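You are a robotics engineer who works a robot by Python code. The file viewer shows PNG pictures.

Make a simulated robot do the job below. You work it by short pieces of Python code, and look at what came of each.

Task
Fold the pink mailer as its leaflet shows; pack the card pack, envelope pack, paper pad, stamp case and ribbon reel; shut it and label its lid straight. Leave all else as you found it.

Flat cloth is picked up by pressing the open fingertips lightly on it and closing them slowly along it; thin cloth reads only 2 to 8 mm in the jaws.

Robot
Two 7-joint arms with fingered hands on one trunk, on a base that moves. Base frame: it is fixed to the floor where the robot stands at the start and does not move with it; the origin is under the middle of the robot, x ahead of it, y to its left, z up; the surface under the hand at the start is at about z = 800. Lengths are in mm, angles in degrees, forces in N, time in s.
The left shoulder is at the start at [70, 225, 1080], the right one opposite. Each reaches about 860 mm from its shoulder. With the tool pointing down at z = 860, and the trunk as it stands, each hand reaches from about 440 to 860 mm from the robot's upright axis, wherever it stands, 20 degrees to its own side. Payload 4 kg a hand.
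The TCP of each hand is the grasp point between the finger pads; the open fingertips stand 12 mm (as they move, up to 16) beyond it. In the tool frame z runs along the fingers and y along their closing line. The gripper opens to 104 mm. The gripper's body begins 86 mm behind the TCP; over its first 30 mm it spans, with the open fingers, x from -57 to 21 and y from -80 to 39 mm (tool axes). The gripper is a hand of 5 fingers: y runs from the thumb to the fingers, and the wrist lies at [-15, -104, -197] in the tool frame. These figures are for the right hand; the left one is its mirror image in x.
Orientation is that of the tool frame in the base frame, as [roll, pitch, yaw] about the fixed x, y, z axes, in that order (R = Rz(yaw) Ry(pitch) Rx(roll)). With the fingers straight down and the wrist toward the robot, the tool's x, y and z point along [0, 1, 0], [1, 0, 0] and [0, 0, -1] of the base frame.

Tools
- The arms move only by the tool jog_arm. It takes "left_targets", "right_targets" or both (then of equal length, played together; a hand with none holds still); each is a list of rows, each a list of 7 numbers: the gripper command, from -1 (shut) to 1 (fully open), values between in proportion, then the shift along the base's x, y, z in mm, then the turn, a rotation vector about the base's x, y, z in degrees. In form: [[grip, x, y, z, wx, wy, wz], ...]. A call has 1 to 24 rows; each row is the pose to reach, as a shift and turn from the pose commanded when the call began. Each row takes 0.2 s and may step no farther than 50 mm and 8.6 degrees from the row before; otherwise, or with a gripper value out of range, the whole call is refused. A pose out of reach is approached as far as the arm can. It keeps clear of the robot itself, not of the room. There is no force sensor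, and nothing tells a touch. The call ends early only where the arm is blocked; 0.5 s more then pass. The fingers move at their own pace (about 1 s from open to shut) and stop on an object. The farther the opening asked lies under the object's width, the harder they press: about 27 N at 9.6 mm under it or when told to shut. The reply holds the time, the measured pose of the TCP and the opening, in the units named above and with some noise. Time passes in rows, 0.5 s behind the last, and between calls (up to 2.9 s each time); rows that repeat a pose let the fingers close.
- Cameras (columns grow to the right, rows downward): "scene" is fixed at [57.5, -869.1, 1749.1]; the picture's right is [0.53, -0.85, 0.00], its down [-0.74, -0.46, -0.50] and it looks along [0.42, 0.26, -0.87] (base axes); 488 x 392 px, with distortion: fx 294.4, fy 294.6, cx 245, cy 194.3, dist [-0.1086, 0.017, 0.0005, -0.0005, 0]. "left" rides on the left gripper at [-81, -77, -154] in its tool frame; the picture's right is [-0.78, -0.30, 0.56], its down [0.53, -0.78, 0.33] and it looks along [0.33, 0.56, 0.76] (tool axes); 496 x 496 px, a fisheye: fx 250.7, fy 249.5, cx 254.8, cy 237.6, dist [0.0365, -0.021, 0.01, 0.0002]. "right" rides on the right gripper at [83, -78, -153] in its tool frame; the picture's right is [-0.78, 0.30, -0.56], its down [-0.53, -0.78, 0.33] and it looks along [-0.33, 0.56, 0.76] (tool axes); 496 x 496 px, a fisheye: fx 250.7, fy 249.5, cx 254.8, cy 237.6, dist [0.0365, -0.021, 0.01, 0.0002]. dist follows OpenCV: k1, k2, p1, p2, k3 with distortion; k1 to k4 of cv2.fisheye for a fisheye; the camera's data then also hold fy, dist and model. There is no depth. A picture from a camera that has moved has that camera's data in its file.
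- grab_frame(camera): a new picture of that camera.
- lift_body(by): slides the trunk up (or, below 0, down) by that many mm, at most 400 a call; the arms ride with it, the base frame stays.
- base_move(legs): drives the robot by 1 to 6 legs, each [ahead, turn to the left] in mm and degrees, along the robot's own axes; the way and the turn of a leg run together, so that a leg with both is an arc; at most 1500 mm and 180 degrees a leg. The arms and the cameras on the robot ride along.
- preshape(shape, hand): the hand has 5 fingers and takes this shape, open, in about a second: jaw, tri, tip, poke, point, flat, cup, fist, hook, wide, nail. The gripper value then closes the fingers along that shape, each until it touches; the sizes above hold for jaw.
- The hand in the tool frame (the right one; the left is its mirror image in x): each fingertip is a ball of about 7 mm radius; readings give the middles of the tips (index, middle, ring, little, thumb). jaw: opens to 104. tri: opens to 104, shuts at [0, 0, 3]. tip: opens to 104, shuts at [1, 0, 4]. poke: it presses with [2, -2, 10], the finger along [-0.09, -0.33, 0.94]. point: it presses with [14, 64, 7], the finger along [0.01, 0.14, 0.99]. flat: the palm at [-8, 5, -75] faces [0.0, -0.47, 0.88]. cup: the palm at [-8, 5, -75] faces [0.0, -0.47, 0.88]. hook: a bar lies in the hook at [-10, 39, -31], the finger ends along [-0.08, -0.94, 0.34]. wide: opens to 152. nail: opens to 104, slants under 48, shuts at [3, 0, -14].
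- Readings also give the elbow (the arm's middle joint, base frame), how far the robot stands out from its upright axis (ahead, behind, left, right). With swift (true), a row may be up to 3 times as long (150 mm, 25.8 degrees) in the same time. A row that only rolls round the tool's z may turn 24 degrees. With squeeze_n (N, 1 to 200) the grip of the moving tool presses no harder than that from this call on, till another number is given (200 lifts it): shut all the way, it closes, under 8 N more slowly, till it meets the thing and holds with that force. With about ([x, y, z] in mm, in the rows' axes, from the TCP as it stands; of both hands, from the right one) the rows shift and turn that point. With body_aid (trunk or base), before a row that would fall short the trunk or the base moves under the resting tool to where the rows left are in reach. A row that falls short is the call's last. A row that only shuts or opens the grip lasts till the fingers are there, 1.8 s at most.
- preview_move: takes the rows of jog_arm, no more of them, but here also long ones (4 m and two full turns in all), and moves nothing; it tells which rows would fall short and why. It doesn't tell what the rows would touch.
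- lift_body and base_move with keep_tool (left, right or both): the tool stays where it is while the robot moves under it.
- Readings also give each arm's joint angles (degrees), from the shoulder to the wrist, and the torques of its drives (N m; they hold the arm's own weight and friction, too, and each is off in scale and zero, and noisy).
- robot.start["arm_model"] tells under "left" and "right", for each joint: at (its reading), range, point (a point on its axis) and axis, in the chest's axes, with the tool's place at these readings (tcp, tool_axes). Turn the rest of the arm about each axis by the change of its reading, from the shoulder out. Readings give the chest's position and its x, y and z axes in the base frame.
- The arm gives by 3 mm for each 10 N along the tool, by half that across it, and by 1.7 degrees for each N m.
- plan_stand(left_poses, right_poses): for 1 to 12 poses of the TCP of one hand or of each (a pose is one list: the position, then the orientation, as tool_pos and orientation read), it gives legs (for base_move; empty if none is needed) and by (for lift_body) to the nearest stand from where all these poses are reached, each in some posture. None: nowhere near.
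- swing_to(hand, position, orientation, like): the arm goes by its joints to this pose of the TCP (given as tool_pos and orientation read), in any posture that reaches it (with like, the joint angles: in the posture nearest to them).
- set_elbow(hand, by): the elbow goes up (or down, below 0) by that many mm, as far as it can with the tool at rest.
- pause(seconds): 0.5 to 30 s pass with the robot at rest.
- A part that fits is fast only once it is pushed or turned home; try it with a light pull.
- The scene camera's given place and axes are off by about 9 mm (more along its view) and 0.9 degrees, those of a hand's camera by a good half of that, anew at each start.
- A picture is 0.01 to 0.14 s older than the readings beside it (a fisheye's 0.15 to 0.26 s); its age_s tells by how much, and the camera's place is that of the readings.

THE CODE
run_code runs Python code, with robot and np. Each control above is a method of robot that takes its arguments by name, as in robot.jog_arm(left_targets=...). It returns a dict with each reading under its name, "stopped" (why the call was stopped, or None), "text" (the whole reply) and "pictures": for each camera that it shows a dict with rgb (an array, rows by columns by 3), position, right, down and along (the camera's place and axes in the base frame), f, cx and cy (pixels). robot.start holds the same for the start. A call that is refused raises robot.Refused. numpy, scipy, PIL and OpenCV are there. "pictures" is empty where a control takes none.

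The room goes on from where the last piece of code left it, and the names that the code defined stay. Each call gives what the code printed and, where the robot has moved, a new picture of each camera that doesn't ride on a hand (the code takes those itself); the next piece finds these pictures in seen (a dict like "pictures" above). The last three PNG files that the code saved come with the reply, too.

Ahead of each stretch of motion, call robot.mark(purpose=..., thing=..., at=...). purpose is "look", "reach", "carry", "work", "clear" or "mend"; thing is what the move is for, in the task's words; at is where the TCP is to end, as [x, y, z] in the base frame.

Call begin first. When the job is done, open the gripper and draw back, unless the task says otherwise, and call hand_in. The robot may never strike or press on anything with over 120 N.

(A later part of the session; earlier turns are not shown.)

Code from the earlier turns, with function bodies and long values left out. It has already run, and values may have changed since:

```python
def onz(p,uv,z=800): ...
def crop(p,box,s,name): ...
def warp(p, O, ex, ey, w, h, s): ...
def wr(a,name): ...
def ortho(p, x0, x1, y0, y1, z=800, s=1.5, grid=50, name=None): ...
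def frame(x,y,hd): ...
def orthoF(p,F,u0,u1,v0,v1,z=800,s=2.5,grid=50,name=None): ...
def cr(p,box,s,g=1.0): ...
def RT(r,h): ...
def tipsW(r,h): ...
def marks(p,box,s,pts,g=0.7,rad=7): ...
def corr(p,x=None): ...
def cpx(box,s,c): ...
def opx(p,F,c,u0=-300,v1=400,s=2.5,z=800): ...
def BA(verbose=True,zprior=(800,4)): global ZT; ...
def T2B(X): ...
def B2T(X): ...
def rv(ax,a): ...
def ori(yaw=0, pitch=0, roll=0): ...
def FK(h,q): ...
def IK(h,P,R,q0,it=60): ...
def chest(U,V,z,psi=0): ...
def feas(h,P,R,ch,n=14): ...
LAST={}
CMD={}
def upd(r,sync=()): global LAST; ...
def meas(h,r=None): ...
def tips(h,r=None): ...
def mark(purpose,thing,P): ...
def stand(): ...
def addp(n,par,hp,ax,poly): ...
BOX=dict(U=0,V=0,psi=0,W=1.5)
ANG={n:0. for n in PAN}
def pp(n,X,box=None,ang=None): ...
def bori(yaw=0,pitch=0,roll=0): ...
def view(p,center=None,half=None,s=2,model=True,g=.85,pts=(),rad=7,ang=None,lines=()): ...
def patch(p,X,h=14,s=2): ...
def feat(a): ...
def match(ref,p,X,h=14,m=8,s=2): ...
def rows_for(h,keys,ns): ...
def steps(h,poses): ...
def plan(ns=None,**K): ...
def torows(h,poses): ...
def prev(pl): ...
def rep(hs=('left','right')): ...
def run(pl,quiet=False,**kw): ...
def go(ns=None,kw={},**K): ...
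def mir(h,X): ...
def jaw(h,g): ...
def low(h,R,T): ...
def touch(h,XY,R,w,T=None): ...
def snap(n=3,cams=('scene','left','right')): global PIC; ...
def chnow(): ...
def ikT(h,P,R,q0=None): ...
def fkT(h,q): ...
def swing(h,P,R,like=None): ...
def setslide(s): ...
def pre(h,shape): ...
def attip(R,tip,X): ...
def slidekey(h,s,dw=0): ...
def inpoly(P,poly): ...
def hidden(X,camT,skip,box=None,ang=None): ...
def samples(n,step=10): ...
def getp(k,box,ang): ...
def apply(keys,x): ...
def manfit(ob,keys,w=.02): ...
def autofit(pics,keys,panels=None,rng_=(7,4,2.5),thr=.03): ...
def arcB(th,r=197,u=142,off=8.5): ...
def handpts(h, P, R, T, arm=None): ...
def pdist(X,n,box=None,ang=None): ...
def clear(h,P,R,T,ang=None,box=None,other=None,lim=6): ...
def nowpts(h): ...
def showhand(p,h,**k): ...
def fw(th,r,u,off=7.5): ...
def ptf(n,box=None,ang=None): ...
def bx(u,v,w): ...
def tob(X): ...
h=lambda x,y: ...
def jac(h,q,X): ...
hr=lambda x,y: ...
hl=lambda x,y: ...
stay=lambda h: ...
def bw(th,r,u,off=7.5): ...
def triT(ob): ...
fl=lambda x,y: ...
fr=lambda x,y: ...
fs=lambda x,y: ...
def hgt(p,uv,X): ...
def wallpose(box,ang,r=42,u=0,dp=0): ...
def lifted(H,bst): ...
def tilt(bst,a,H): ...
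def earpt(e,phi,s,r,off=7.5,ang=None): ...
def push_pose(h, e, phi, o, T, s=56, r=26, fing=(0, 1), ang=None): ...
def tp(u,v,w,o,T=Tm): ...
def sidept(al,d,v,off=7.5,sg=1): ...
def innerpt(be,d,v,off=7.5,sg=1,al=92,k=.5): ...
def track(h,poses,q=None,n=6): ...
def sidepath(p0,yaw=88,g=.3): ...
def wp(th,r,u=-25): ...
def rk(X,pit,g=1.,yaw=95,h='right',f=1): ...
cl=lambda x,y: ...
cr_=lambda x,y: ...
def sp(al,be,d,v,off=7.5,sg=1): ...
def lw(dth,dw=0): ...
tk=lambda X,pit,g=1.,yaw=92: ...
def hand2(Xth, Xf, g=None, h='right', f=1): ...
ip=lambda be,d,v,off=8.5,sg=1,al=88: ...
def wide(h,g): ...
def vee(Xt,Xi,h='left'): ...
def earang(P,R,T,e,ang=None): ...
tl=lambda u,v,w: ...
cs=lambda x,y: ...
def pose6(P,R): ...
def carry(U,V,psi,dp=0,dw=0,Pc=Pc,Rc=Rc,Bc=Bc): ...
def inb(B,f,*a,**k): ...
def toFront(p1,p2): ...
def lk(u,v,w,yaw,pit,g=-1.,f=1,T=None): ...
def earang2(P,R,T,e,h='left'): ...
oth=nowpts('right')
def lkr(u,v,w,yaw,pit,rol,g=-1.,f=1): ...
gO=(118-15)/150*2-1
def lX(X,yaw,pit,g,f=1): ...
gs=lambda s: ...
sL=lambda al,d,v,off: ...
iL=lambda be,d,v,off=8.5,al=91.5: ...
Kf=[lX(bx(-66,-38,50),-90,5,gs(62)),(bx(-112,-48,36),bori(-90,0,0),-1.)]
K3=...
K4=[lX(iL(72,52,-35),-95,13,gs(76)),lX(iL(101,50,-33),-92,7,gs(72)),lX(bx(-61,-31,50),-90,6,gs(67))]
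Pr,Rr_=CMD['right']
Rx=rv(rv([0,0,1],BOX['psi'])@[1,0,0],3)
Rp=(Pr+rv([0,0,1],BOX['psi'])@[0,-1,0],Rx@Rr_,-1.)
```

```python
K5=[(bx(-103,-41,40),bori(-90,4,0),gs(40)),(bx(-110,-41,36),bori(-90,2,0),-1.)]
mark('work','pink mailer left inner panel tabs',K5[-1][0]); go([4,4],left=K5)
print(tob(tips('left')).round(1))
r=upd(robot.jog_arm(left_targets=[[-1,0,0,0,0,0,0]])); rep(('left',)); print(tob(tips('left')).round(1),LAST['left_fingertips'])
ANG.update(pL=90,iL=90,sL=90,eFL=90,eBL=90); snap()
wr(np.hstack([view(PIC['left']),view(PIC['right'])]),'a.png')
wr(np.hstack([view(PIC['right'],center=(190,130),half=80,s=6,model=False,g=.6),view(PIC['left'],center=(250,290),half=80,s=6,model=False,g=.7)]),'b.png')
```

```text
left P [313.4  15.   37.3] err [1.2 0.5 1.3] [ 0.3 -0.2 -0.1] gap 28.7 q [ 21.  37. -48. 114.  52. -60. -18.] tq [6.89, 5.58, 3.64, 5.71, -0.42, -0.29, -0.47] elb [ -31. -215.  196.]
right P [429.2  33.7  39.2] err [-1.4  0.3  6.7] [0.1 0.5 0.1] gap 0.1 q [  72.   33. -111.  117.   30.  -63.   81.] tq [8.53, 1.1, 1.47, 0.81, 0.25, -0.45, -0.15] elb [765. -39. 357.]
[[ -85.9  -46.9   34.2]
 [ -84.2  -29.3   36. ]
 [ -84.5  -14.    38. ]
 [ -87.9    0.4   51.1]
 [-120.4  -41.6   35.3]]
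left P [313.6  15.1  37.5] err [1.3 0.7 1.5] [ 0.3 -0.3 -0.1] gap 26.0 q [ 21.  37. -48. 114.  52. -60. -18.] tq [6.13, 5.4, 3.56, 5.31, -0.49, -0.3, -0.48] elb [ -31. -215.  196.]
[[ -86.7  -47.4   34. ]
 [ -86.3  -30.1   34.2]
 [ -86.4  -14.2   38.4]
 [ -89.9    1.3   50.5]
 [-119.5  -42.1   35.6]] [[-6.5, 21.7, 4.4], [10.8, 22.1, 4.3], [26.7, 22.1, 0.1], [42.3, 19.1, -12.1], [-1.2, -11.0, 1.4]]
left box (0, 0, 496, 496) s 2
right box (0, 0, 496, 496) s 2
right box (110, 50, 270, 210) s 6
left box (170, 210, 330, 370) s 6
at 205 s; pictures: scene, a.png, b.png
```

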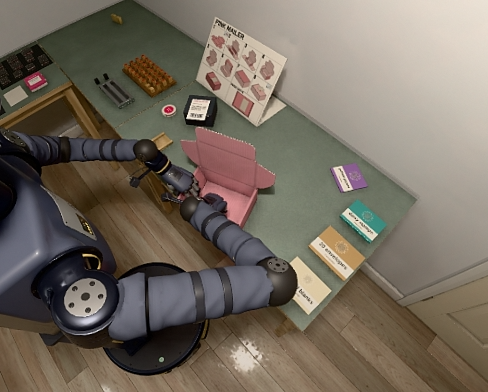

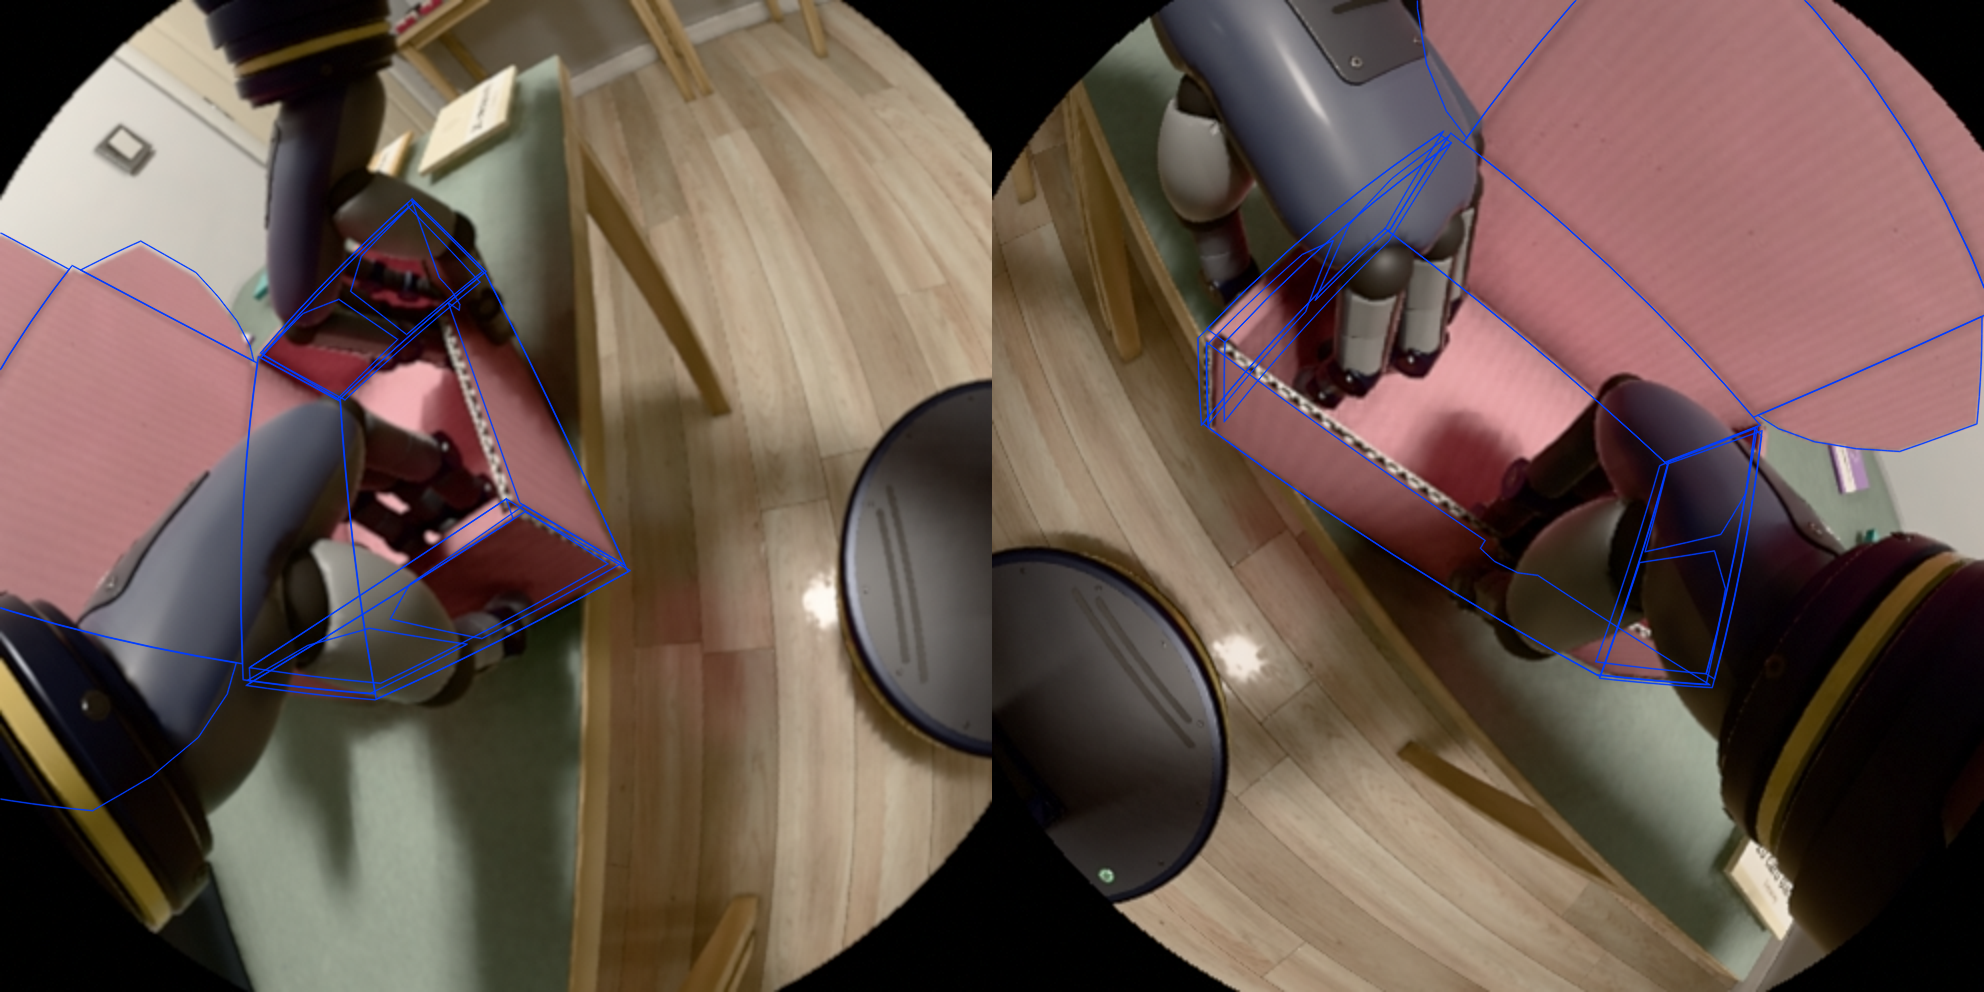

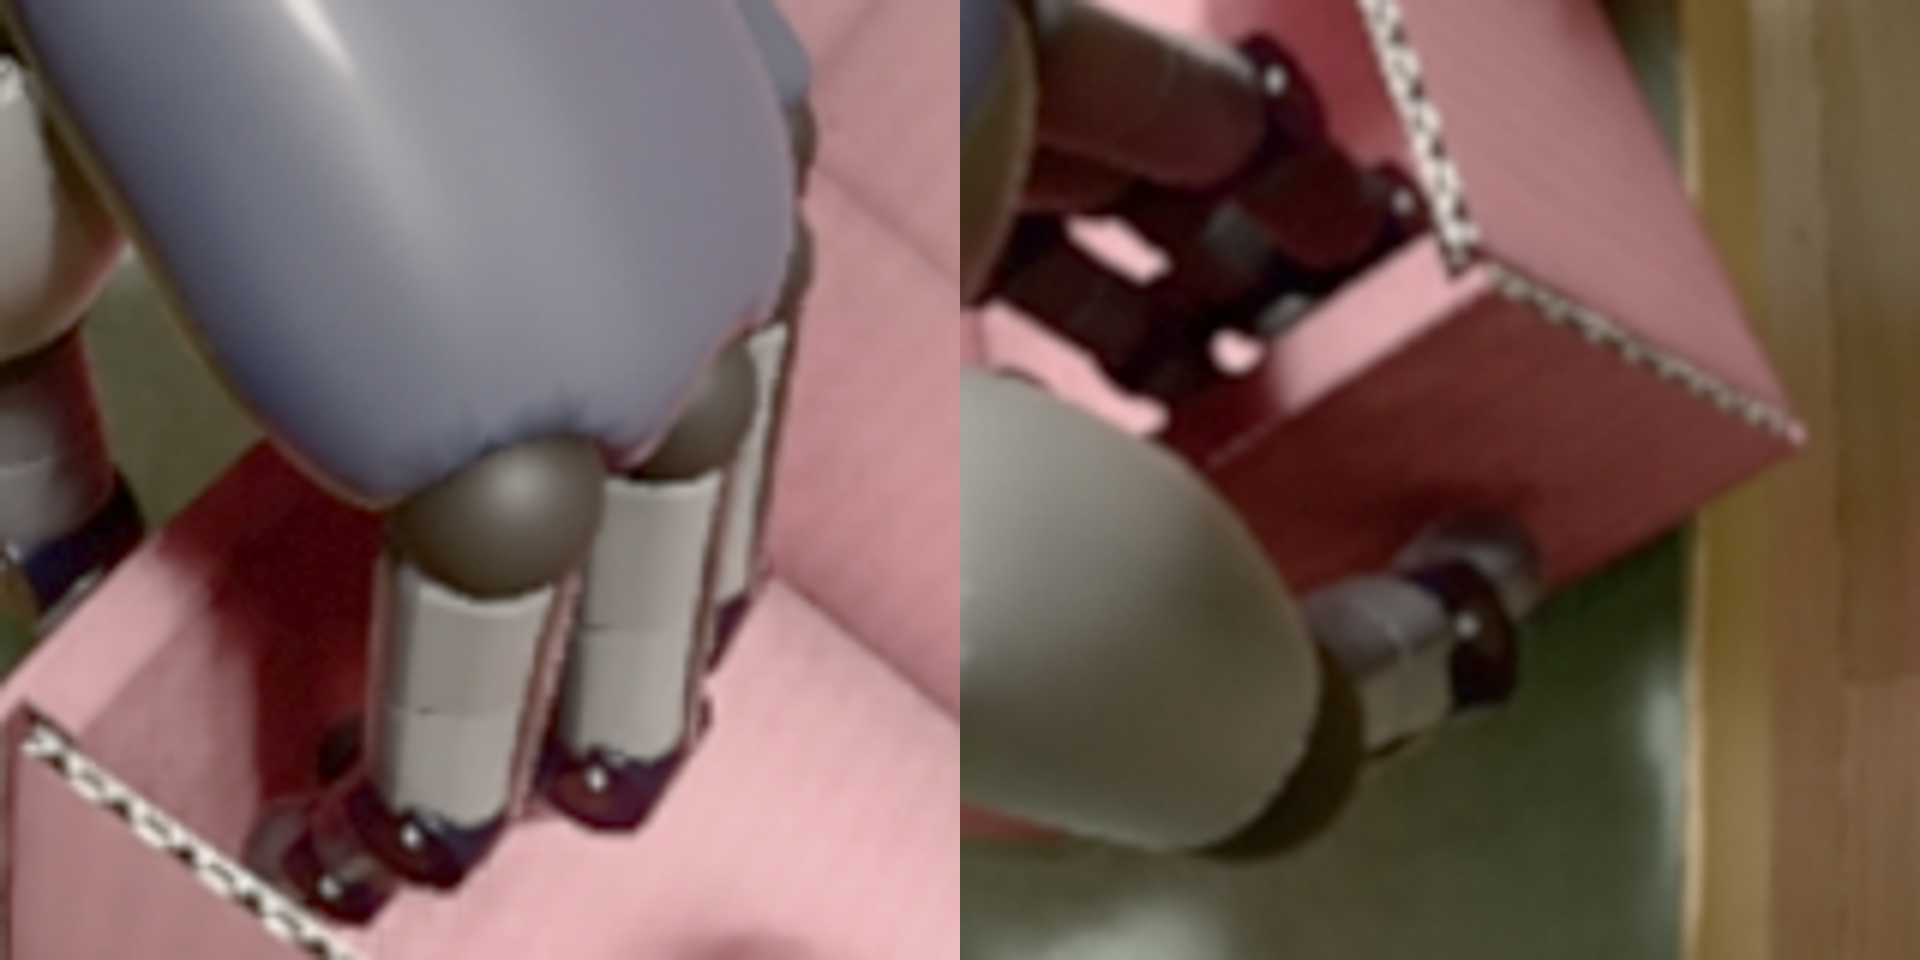

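```python
r=upd(robot.pause(seconds=1.5)); rep(('left',)); print(tob(tips('left')).round(1),LAST['left_fingertips'])
```

```text
left P [313.4  14.7  37.7] err [1.1 0.2 1.7] [ 0.4 -0.5 -0.2] gap 22.0 q [ 21.  37. -48. 114.  52. -60. -19.] tq [6.34, 5.94, 3.15, 4.96, -0.34, -0.5, -0.42] elb [ -31. -215.  196.]
[[ -87.9  -47.3   34. ]
 [ -87.9  -30.1   34.8]
 [ -88.   -12.8   39.5]
 [ -92.2    1.7   52.2]
 [-118.7  -41.7   36.6]] [[-6.0, 20.8, 4.6], [11.2, 20.8, 3.9], [28.5, 20.8, -0.8], [43.1, 17.2, -13.6], [-0.5, -9.9, 0.6]]
at 207 s; pictures: scene
```

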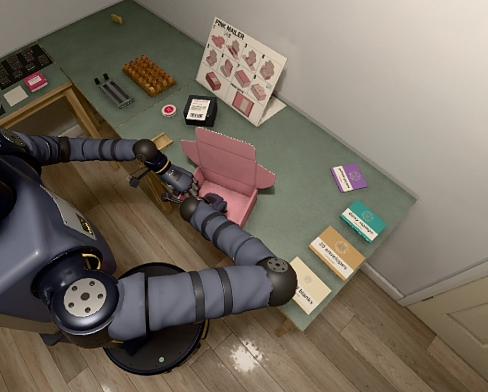

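```python
P0,R0=CMD['left']; Xt=tips('left')[4]; ax=rv([0,0,1],BOX['psi'])@[0,1,0]; Rq=rv(ax,-12)
P1=Xt+Rq@(P0-Xt)+rv([0,0,1],BOX['psi'])@[-2.5,0,0]; R1=Rq@R0
print(tob(P1),np.degrees(np.arcsin((R1@[0,1,0])[2])))
mark('work','pink mailer left inner panel tabs',P1); go([3,3],left=[(P1,R1,-1.),(P1,R1,-1.)])
print(tob(tips('left')).round(1),LAST['left_fingertips']); snap()
wr(np.hstack([view(PIC['right'],center=(190,130),half=80,s=6,model=False,g=.6),view(PIC['left'],center=(250,290),half=80,s=6,model=False,g=.7)]),'b.png')
```

```text
[-112.6  -41.    37.8] 14.000000000000002
left P [309.6  12.1  35.9] err [-0.3 -1.4 -1.9] [ 0.1  0.3 -0.5] gap 11.2 q [ 14.  42. -45. 114.  62. -45. -30.] tq [9.05, 3.08, 5.59, 8.68, 0.3, 1.61, -0.25] elb [ -58. -247.  206.]
right P [429.7  35.2  38.6] err [-1.   1.7  6.1] [0.2 0.4 0. ] gap 0.1 q [  72.   33. -111.  117.   30.  -63.   81.] tq [9.01, 0.52, 1.93, 0.85, 0.05, -0.12, -0.12] elb [765. -39. 357.]
[[-100.3  -46.5   35. ]
 [ -98.4  -30.6   35.1]
 [ -98.6  -15.    40.7]
 [ -99.1    0.4   52.1]
 [-117.5  -42.3   35.3]] [[-4.2, 12.5, 4.0], [11.7, 14.2, 4.4], [27.3, 15.2, -1.1], [42.8, 17.3, -12.3], [-0.1, -4.2, -0.4]]
right box (110, 50, 270, 210) s 6
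left box (170, 210, 330, 370) s 6
at 209 s; pictures: scene, b.png
```

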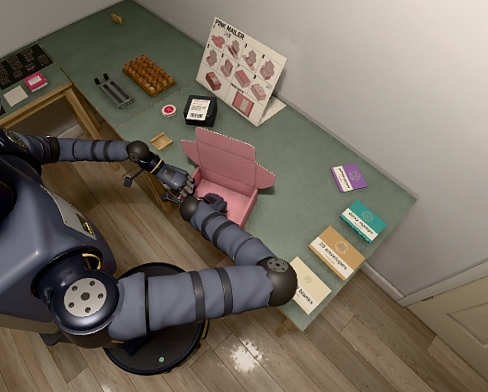

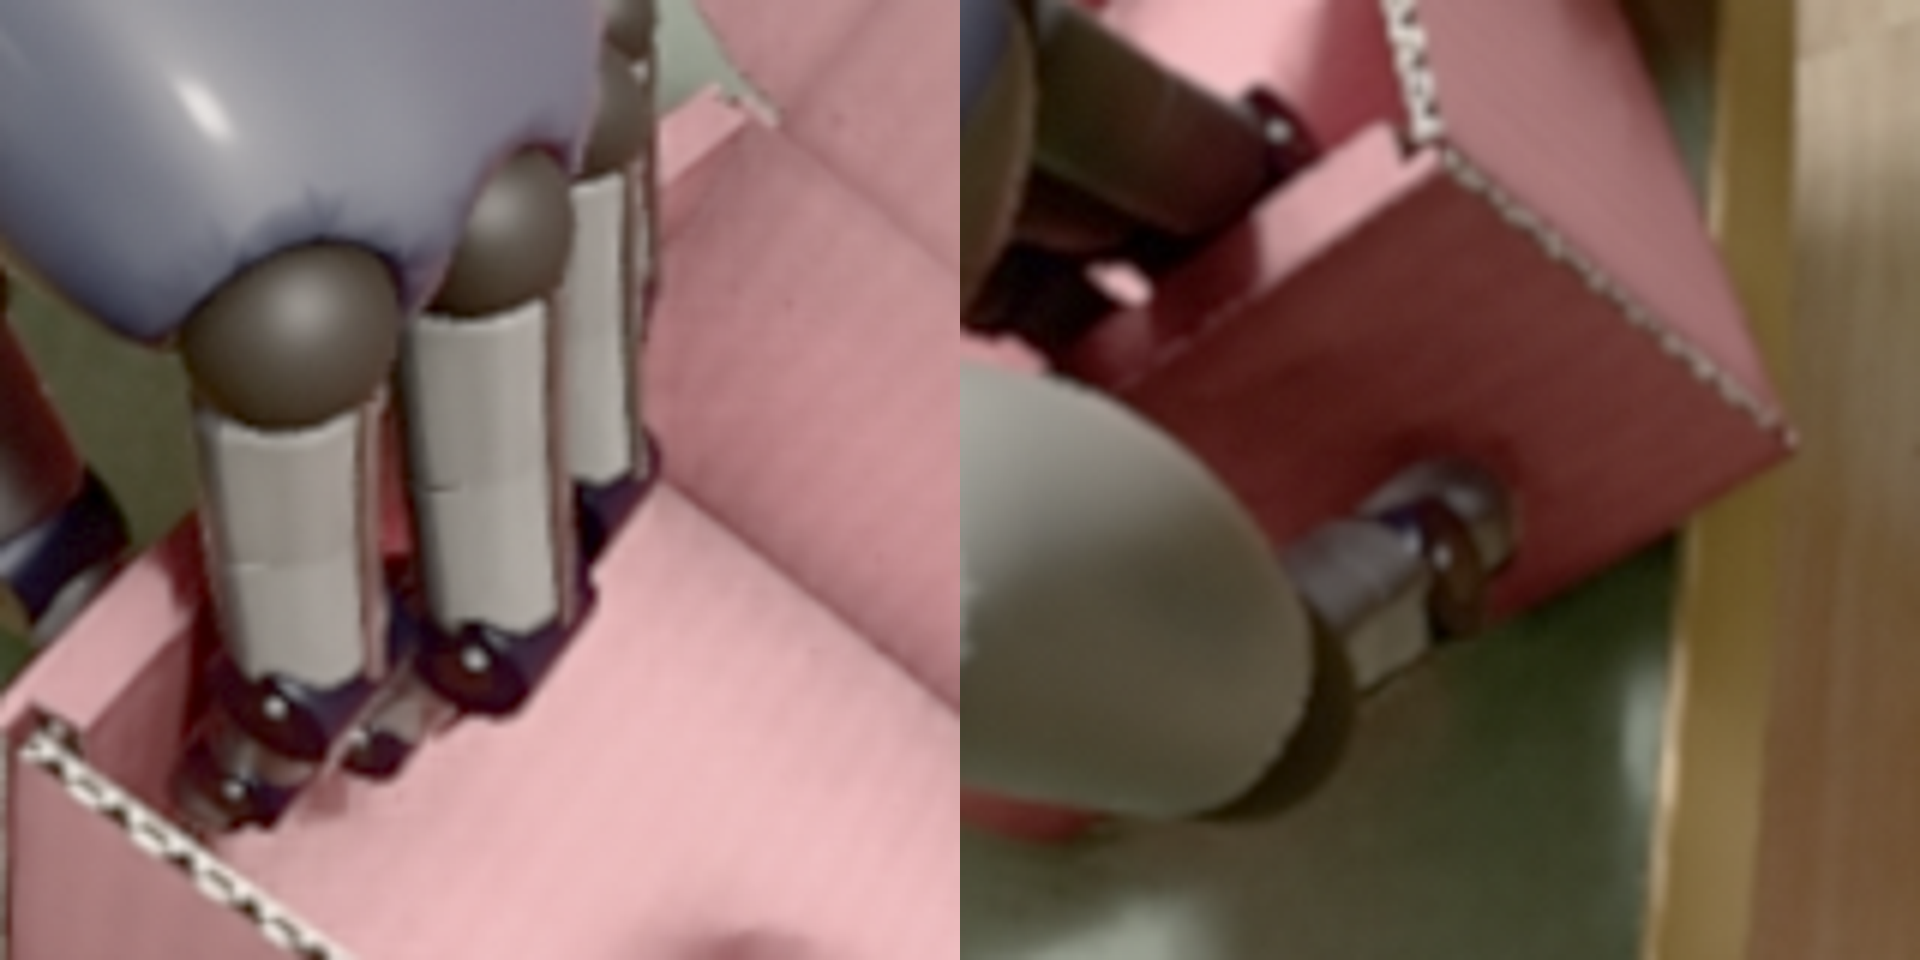

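```python
P0,R0=CMD['left']; Rq=rv(ax,8); R1=Rq@R0
mark('work','pink mailer left inner panel tabs',P0+[0,0,-5]); go([2],left=[(P0+[0,0,-5],R1,-1.)],kw=dict(quiet=True))
Pu=bx(-135,-42,118)
mark('clear','pink mailer left side wall',Pu); go([2,2,3],left=[(P0+[0,0,-1],R1,gs(44)),(bx(-112,-41,62),R1,gs(62)),(Pu,bori(-86,12,0),gs(80))])
snap()
wr(np.hstack([view(PIC['right'],center=(190,150),half=80,s=6,model=False,g=.6),view(PIC['left'],center=(250,290),half=80,s=6,model=False,g=.7)]),'b.png')
wr(np.hstack([view(PIC['left']),view(PIC['right'])]),'a.png')
```

```text
left P [288.3   2.7 117.7] err [-1.2 -1.4 -0.3] [ 0.3  0.  -0.1] gap 63.3 q [ 17.  48. -39. 128.  59. -55. -14.] tq [6.57, 4.0, 3.9, 6.25, 0.14, 0.96, -0.36] elb [ -78. -243.  233.]
right P [429.5  35.4  38.6] err [-1.1  2.   6.1] [0.2 0.4 0. ] gap 0.1 q [  72.   33. -111.  117.   30.  -63.   81.] tq [8.87, 0.48, 1.91, 1.3, 0.22, -0.17, -0.07] elb [765. -39. 357.]
right box (110, 70, 270, 230) s 6
left box (170, 210, 330, 370) s 6
left box (0, 0, 496, 496) s 2
right box (0, 0, 496, 496) s 2
at 211 s; pictures: scene, b.png, a.png
```

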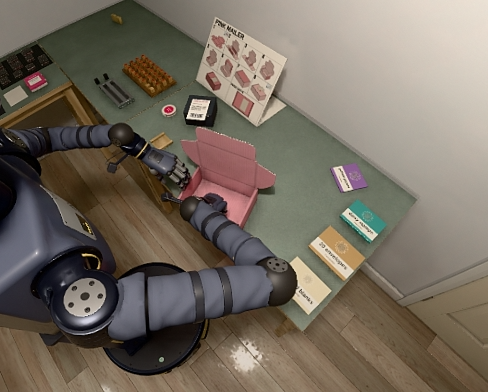

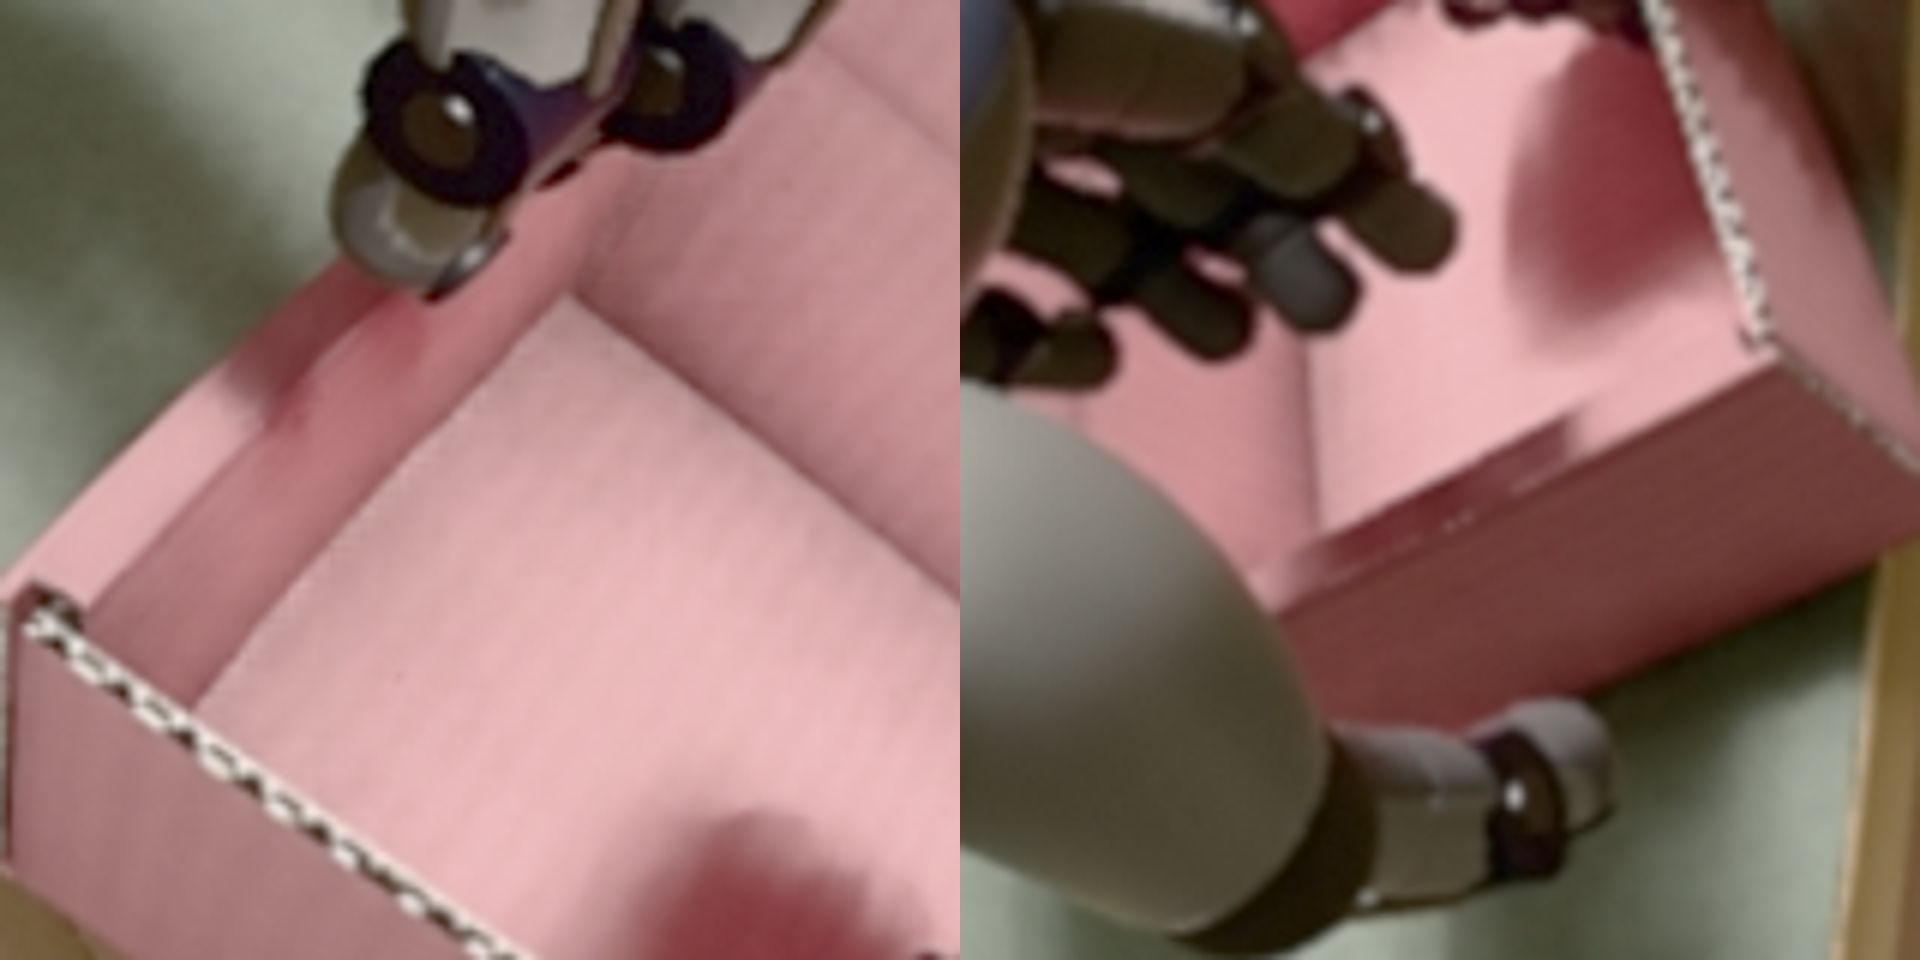

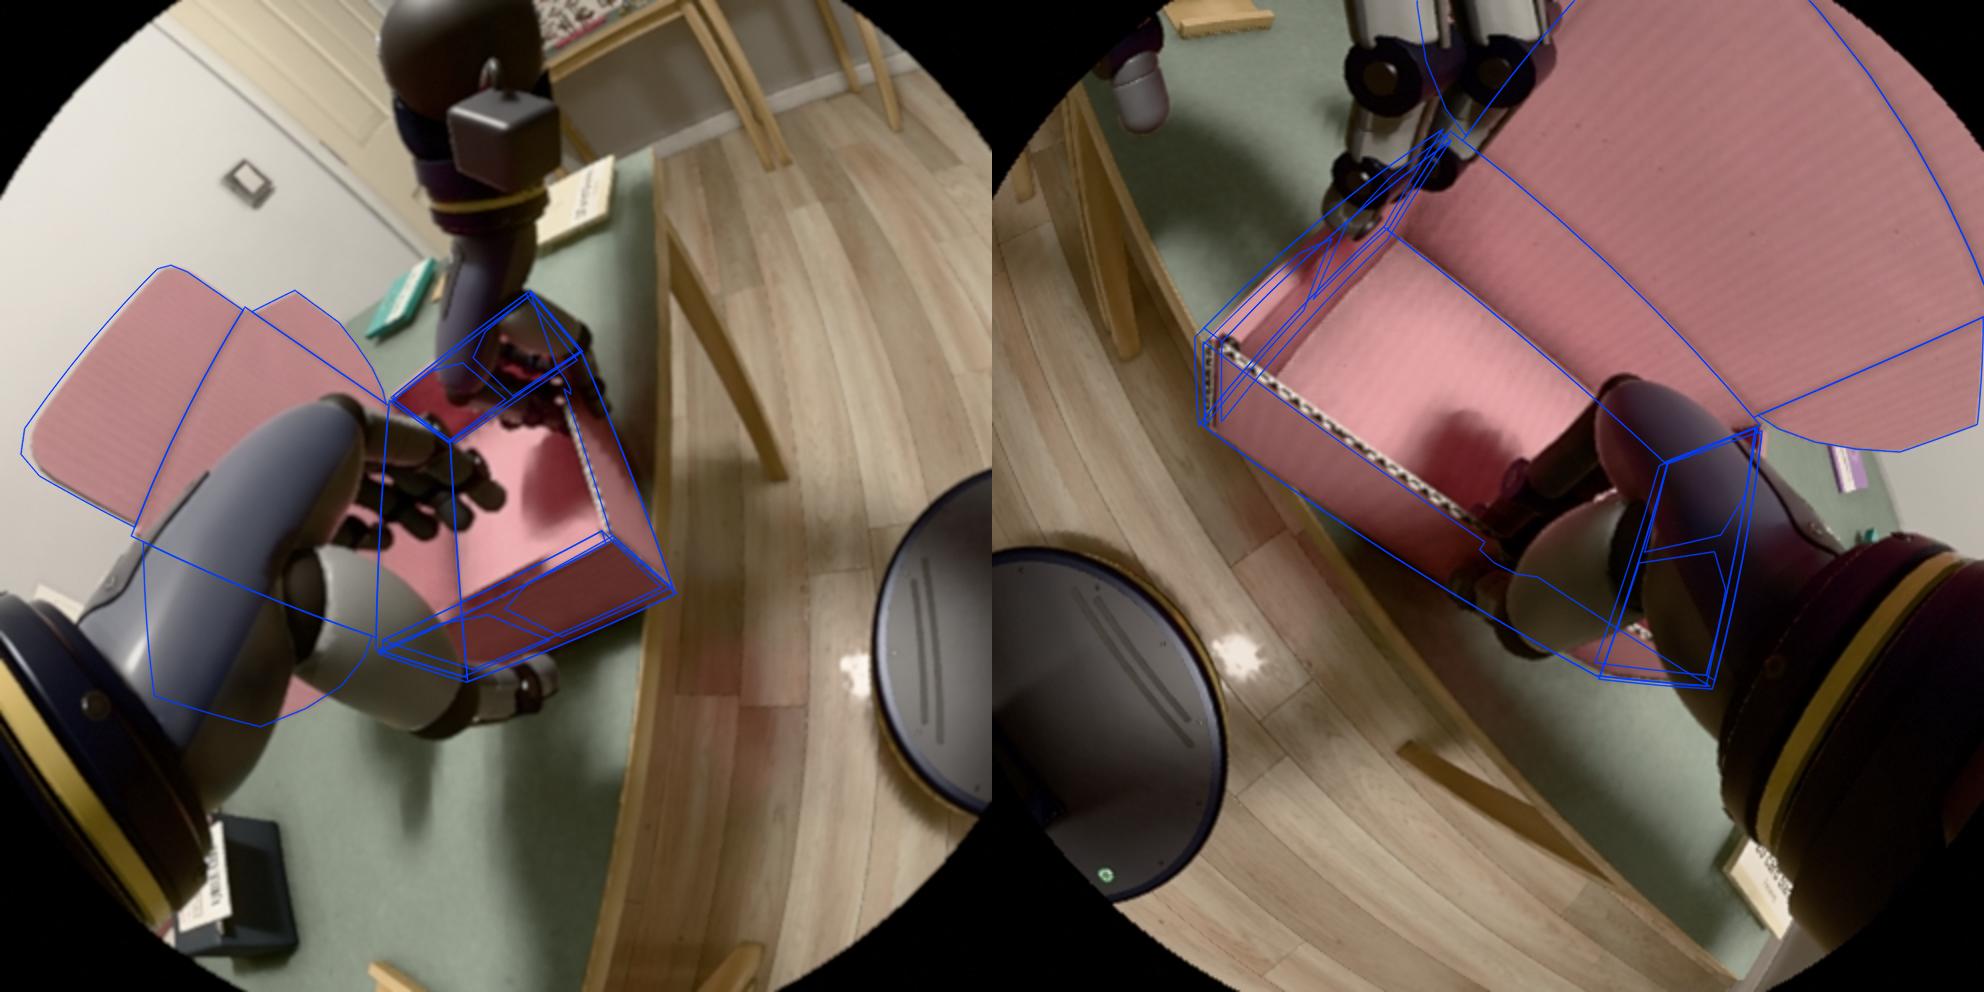

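```python
R_,L_=PIC['right'],PIC['left']
manfit([(R_,'base',(-115.5,-75),hr(1207,428)),(R_,'F',(-112.5,-149),hr(1213,346)),(R_,'B',(112.5,149),hr(1760,425)),(L_,'base',(-115.5,-75),hl(671,594)),(L_,'sL',(-190,-75),hl(612,538)),(L_,'base',(-115.5,75),hl(470,680)),(L_,'lid',(105,293.5),hl(247,310))],['U','V','psi','F','B'],w=.05)
print(tob(B2T(onz(corr(R_),np.array([cpx((110,70),6,(568,292)),cpx((110,70),6,(195,705))]),802))).round(1))
S_=PIC['scene']
wr(view(S_,center=np.array([750,400,0.]),half=75,s=8,model=False),'a.png')
print(B2T(np.array([[782,-242,874],[751,-172,874],[646,-218,874],[678,-289,874.]])).round())
print(LAST['text'][-420:])
```

```text
{'U': 400.0, 'V': 96.3, 'psi': 22.6, 'F': 89.3, 'B': 88.1} [-1.3 -0.7 -0.8 -0.7  0.8 -0.5  1.1 -2.2 -1.  -1.3 -2.6 -0.1 -1.6 -1.4]
[[-105.1   73.9    2. ]
 [-104.5  -37.3    2. ]]
scene box (271, 141, 421, 291) s 8
[[ 30. 369.  74.]
 [-30. 320.  74.]
 [ 42. 231.  74.]
 [102. 280.  74.]]
ght_joint torques: [8.87, 0.48, 1.91, 1.3, 0.22, -0.17, -0.07]
right_elbow: [197.1, -846.0, 1157.4]
left joints allow a turn about the tool's z of: [250.0, -120.0]
trunk travel left (down, up): [-745.0, 195.0]
robot x, y, heading: [-38.7, -386.3, -14.0]
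stands out: [478.0, 270.0, 537.0, 462.0]
chest position: [-39.9, -387.4, 1250.9]
chest axes: [[0.9705, -0.2412, 0.001], [0.2412, 0.9705, 0.0], [-0.0009, 0.0002, 1.0]]
at 211 s; pictures: a.png
```

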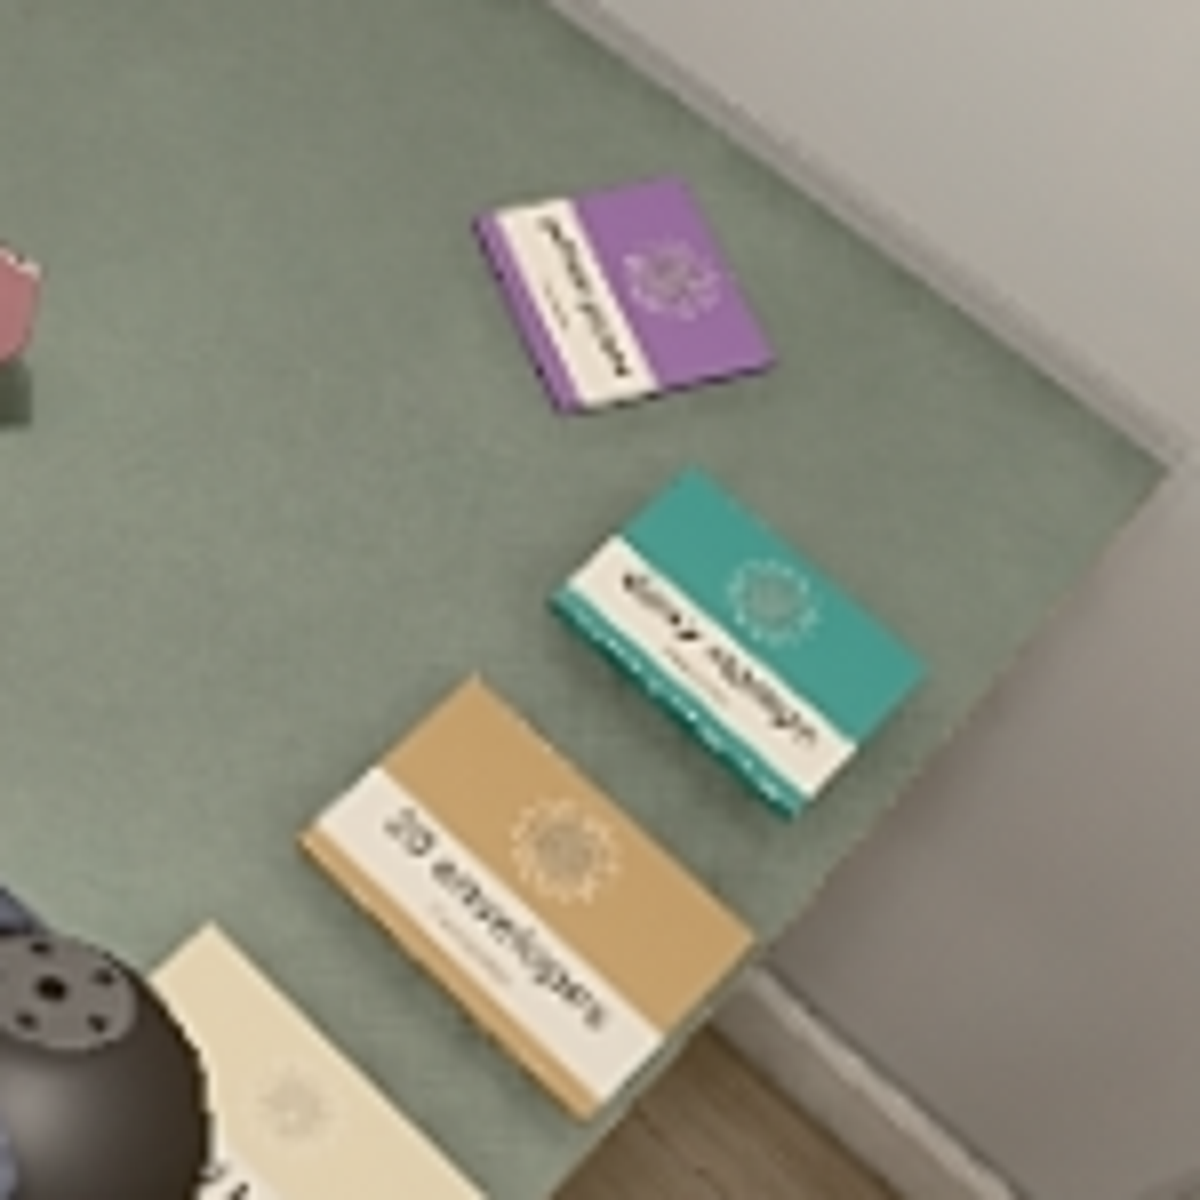

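```python
import inspect
snap()
a=view(PIC['scene'],s=3,model=False)
wr(a,'scene.png')
l=view(PIC['left'],s=2,model=True); r_=view(PIC['right'],s=2,model=True)
wr(np.hstack([l,r_]),'hands.png')
rep()
import dis
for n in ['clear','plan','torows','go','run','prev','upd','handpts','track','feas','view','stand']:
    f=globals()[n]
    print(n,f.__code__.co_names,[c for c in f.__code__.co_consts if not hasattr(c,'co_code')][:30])
```

```text
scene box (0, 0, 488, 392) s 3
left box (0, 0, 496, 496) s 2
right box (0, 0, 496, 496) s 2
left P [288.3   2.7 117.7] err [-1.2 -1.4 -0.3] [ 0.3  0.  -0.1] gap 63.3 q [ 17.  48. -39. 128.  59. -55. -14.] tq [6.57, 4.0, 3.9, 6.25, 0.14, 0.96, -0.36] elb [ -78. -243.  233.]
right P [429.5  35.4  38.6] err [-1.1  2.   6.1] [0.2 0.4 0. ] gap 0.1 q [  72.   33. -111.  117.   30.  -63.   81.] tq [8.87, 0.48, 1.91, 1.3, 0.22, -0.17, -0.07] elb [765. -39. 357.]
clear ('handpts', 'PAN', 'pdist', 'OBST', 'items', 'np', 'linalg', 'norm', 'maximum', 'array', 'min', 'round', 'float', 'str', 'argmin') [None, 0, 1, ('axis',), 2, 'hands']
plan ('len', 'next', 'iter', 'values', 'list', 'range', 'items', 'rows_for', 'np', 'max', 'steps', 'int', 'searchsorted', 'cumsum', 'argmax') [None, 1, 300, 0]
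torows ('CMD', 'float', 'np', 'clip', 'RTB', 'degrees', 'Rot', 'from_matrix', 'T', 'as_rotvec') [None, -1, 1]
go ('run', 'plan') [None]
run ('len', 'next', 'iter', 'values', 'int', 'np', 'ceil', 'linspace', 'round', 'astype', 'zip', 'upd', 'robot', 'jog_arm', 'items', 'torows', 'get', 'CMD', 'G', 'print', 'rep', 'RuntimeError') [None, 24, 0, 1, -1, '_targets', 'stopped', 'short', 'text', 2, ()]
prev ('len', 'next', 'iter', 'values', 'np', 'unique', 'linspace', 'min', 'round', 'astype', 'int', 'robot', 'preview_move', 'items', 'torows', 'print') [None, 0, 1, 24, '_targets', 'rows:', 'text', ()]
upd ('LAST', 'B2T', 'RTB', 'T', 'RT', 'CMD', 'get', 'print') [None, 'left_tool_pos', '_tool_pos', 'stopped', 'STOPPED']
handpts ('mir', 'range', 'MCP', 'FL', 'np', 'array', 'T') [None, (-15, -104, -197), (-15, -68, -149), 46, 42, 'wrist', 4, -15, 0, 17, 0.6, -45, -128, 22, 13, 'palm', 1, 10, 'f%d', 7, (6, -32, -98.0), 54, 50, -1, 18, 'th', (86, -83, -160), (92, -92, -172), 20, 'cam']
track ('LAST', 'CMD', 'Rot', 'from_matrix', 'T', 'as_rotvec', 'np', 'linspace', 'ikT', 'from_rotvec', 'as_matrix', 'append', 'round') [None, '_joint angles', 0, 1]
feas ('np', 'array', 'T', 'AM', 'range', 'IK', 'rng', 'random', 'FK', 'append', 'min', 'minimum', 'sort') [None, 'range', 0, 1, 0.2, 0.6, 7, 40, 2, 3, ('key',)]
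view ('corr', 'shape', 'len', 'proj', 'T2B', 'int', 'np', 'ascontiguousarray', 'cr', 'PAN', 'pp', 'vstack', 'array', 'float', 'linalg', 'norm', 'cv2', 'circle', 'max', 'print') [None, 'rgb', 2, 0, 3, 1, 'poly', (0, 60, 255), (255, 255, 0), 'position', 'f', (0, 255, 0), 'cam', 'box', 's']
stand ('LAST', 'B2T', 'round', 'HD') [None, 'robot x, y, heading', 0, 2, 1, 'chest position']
at 211 s; pictures: scene.png, hands.png
```

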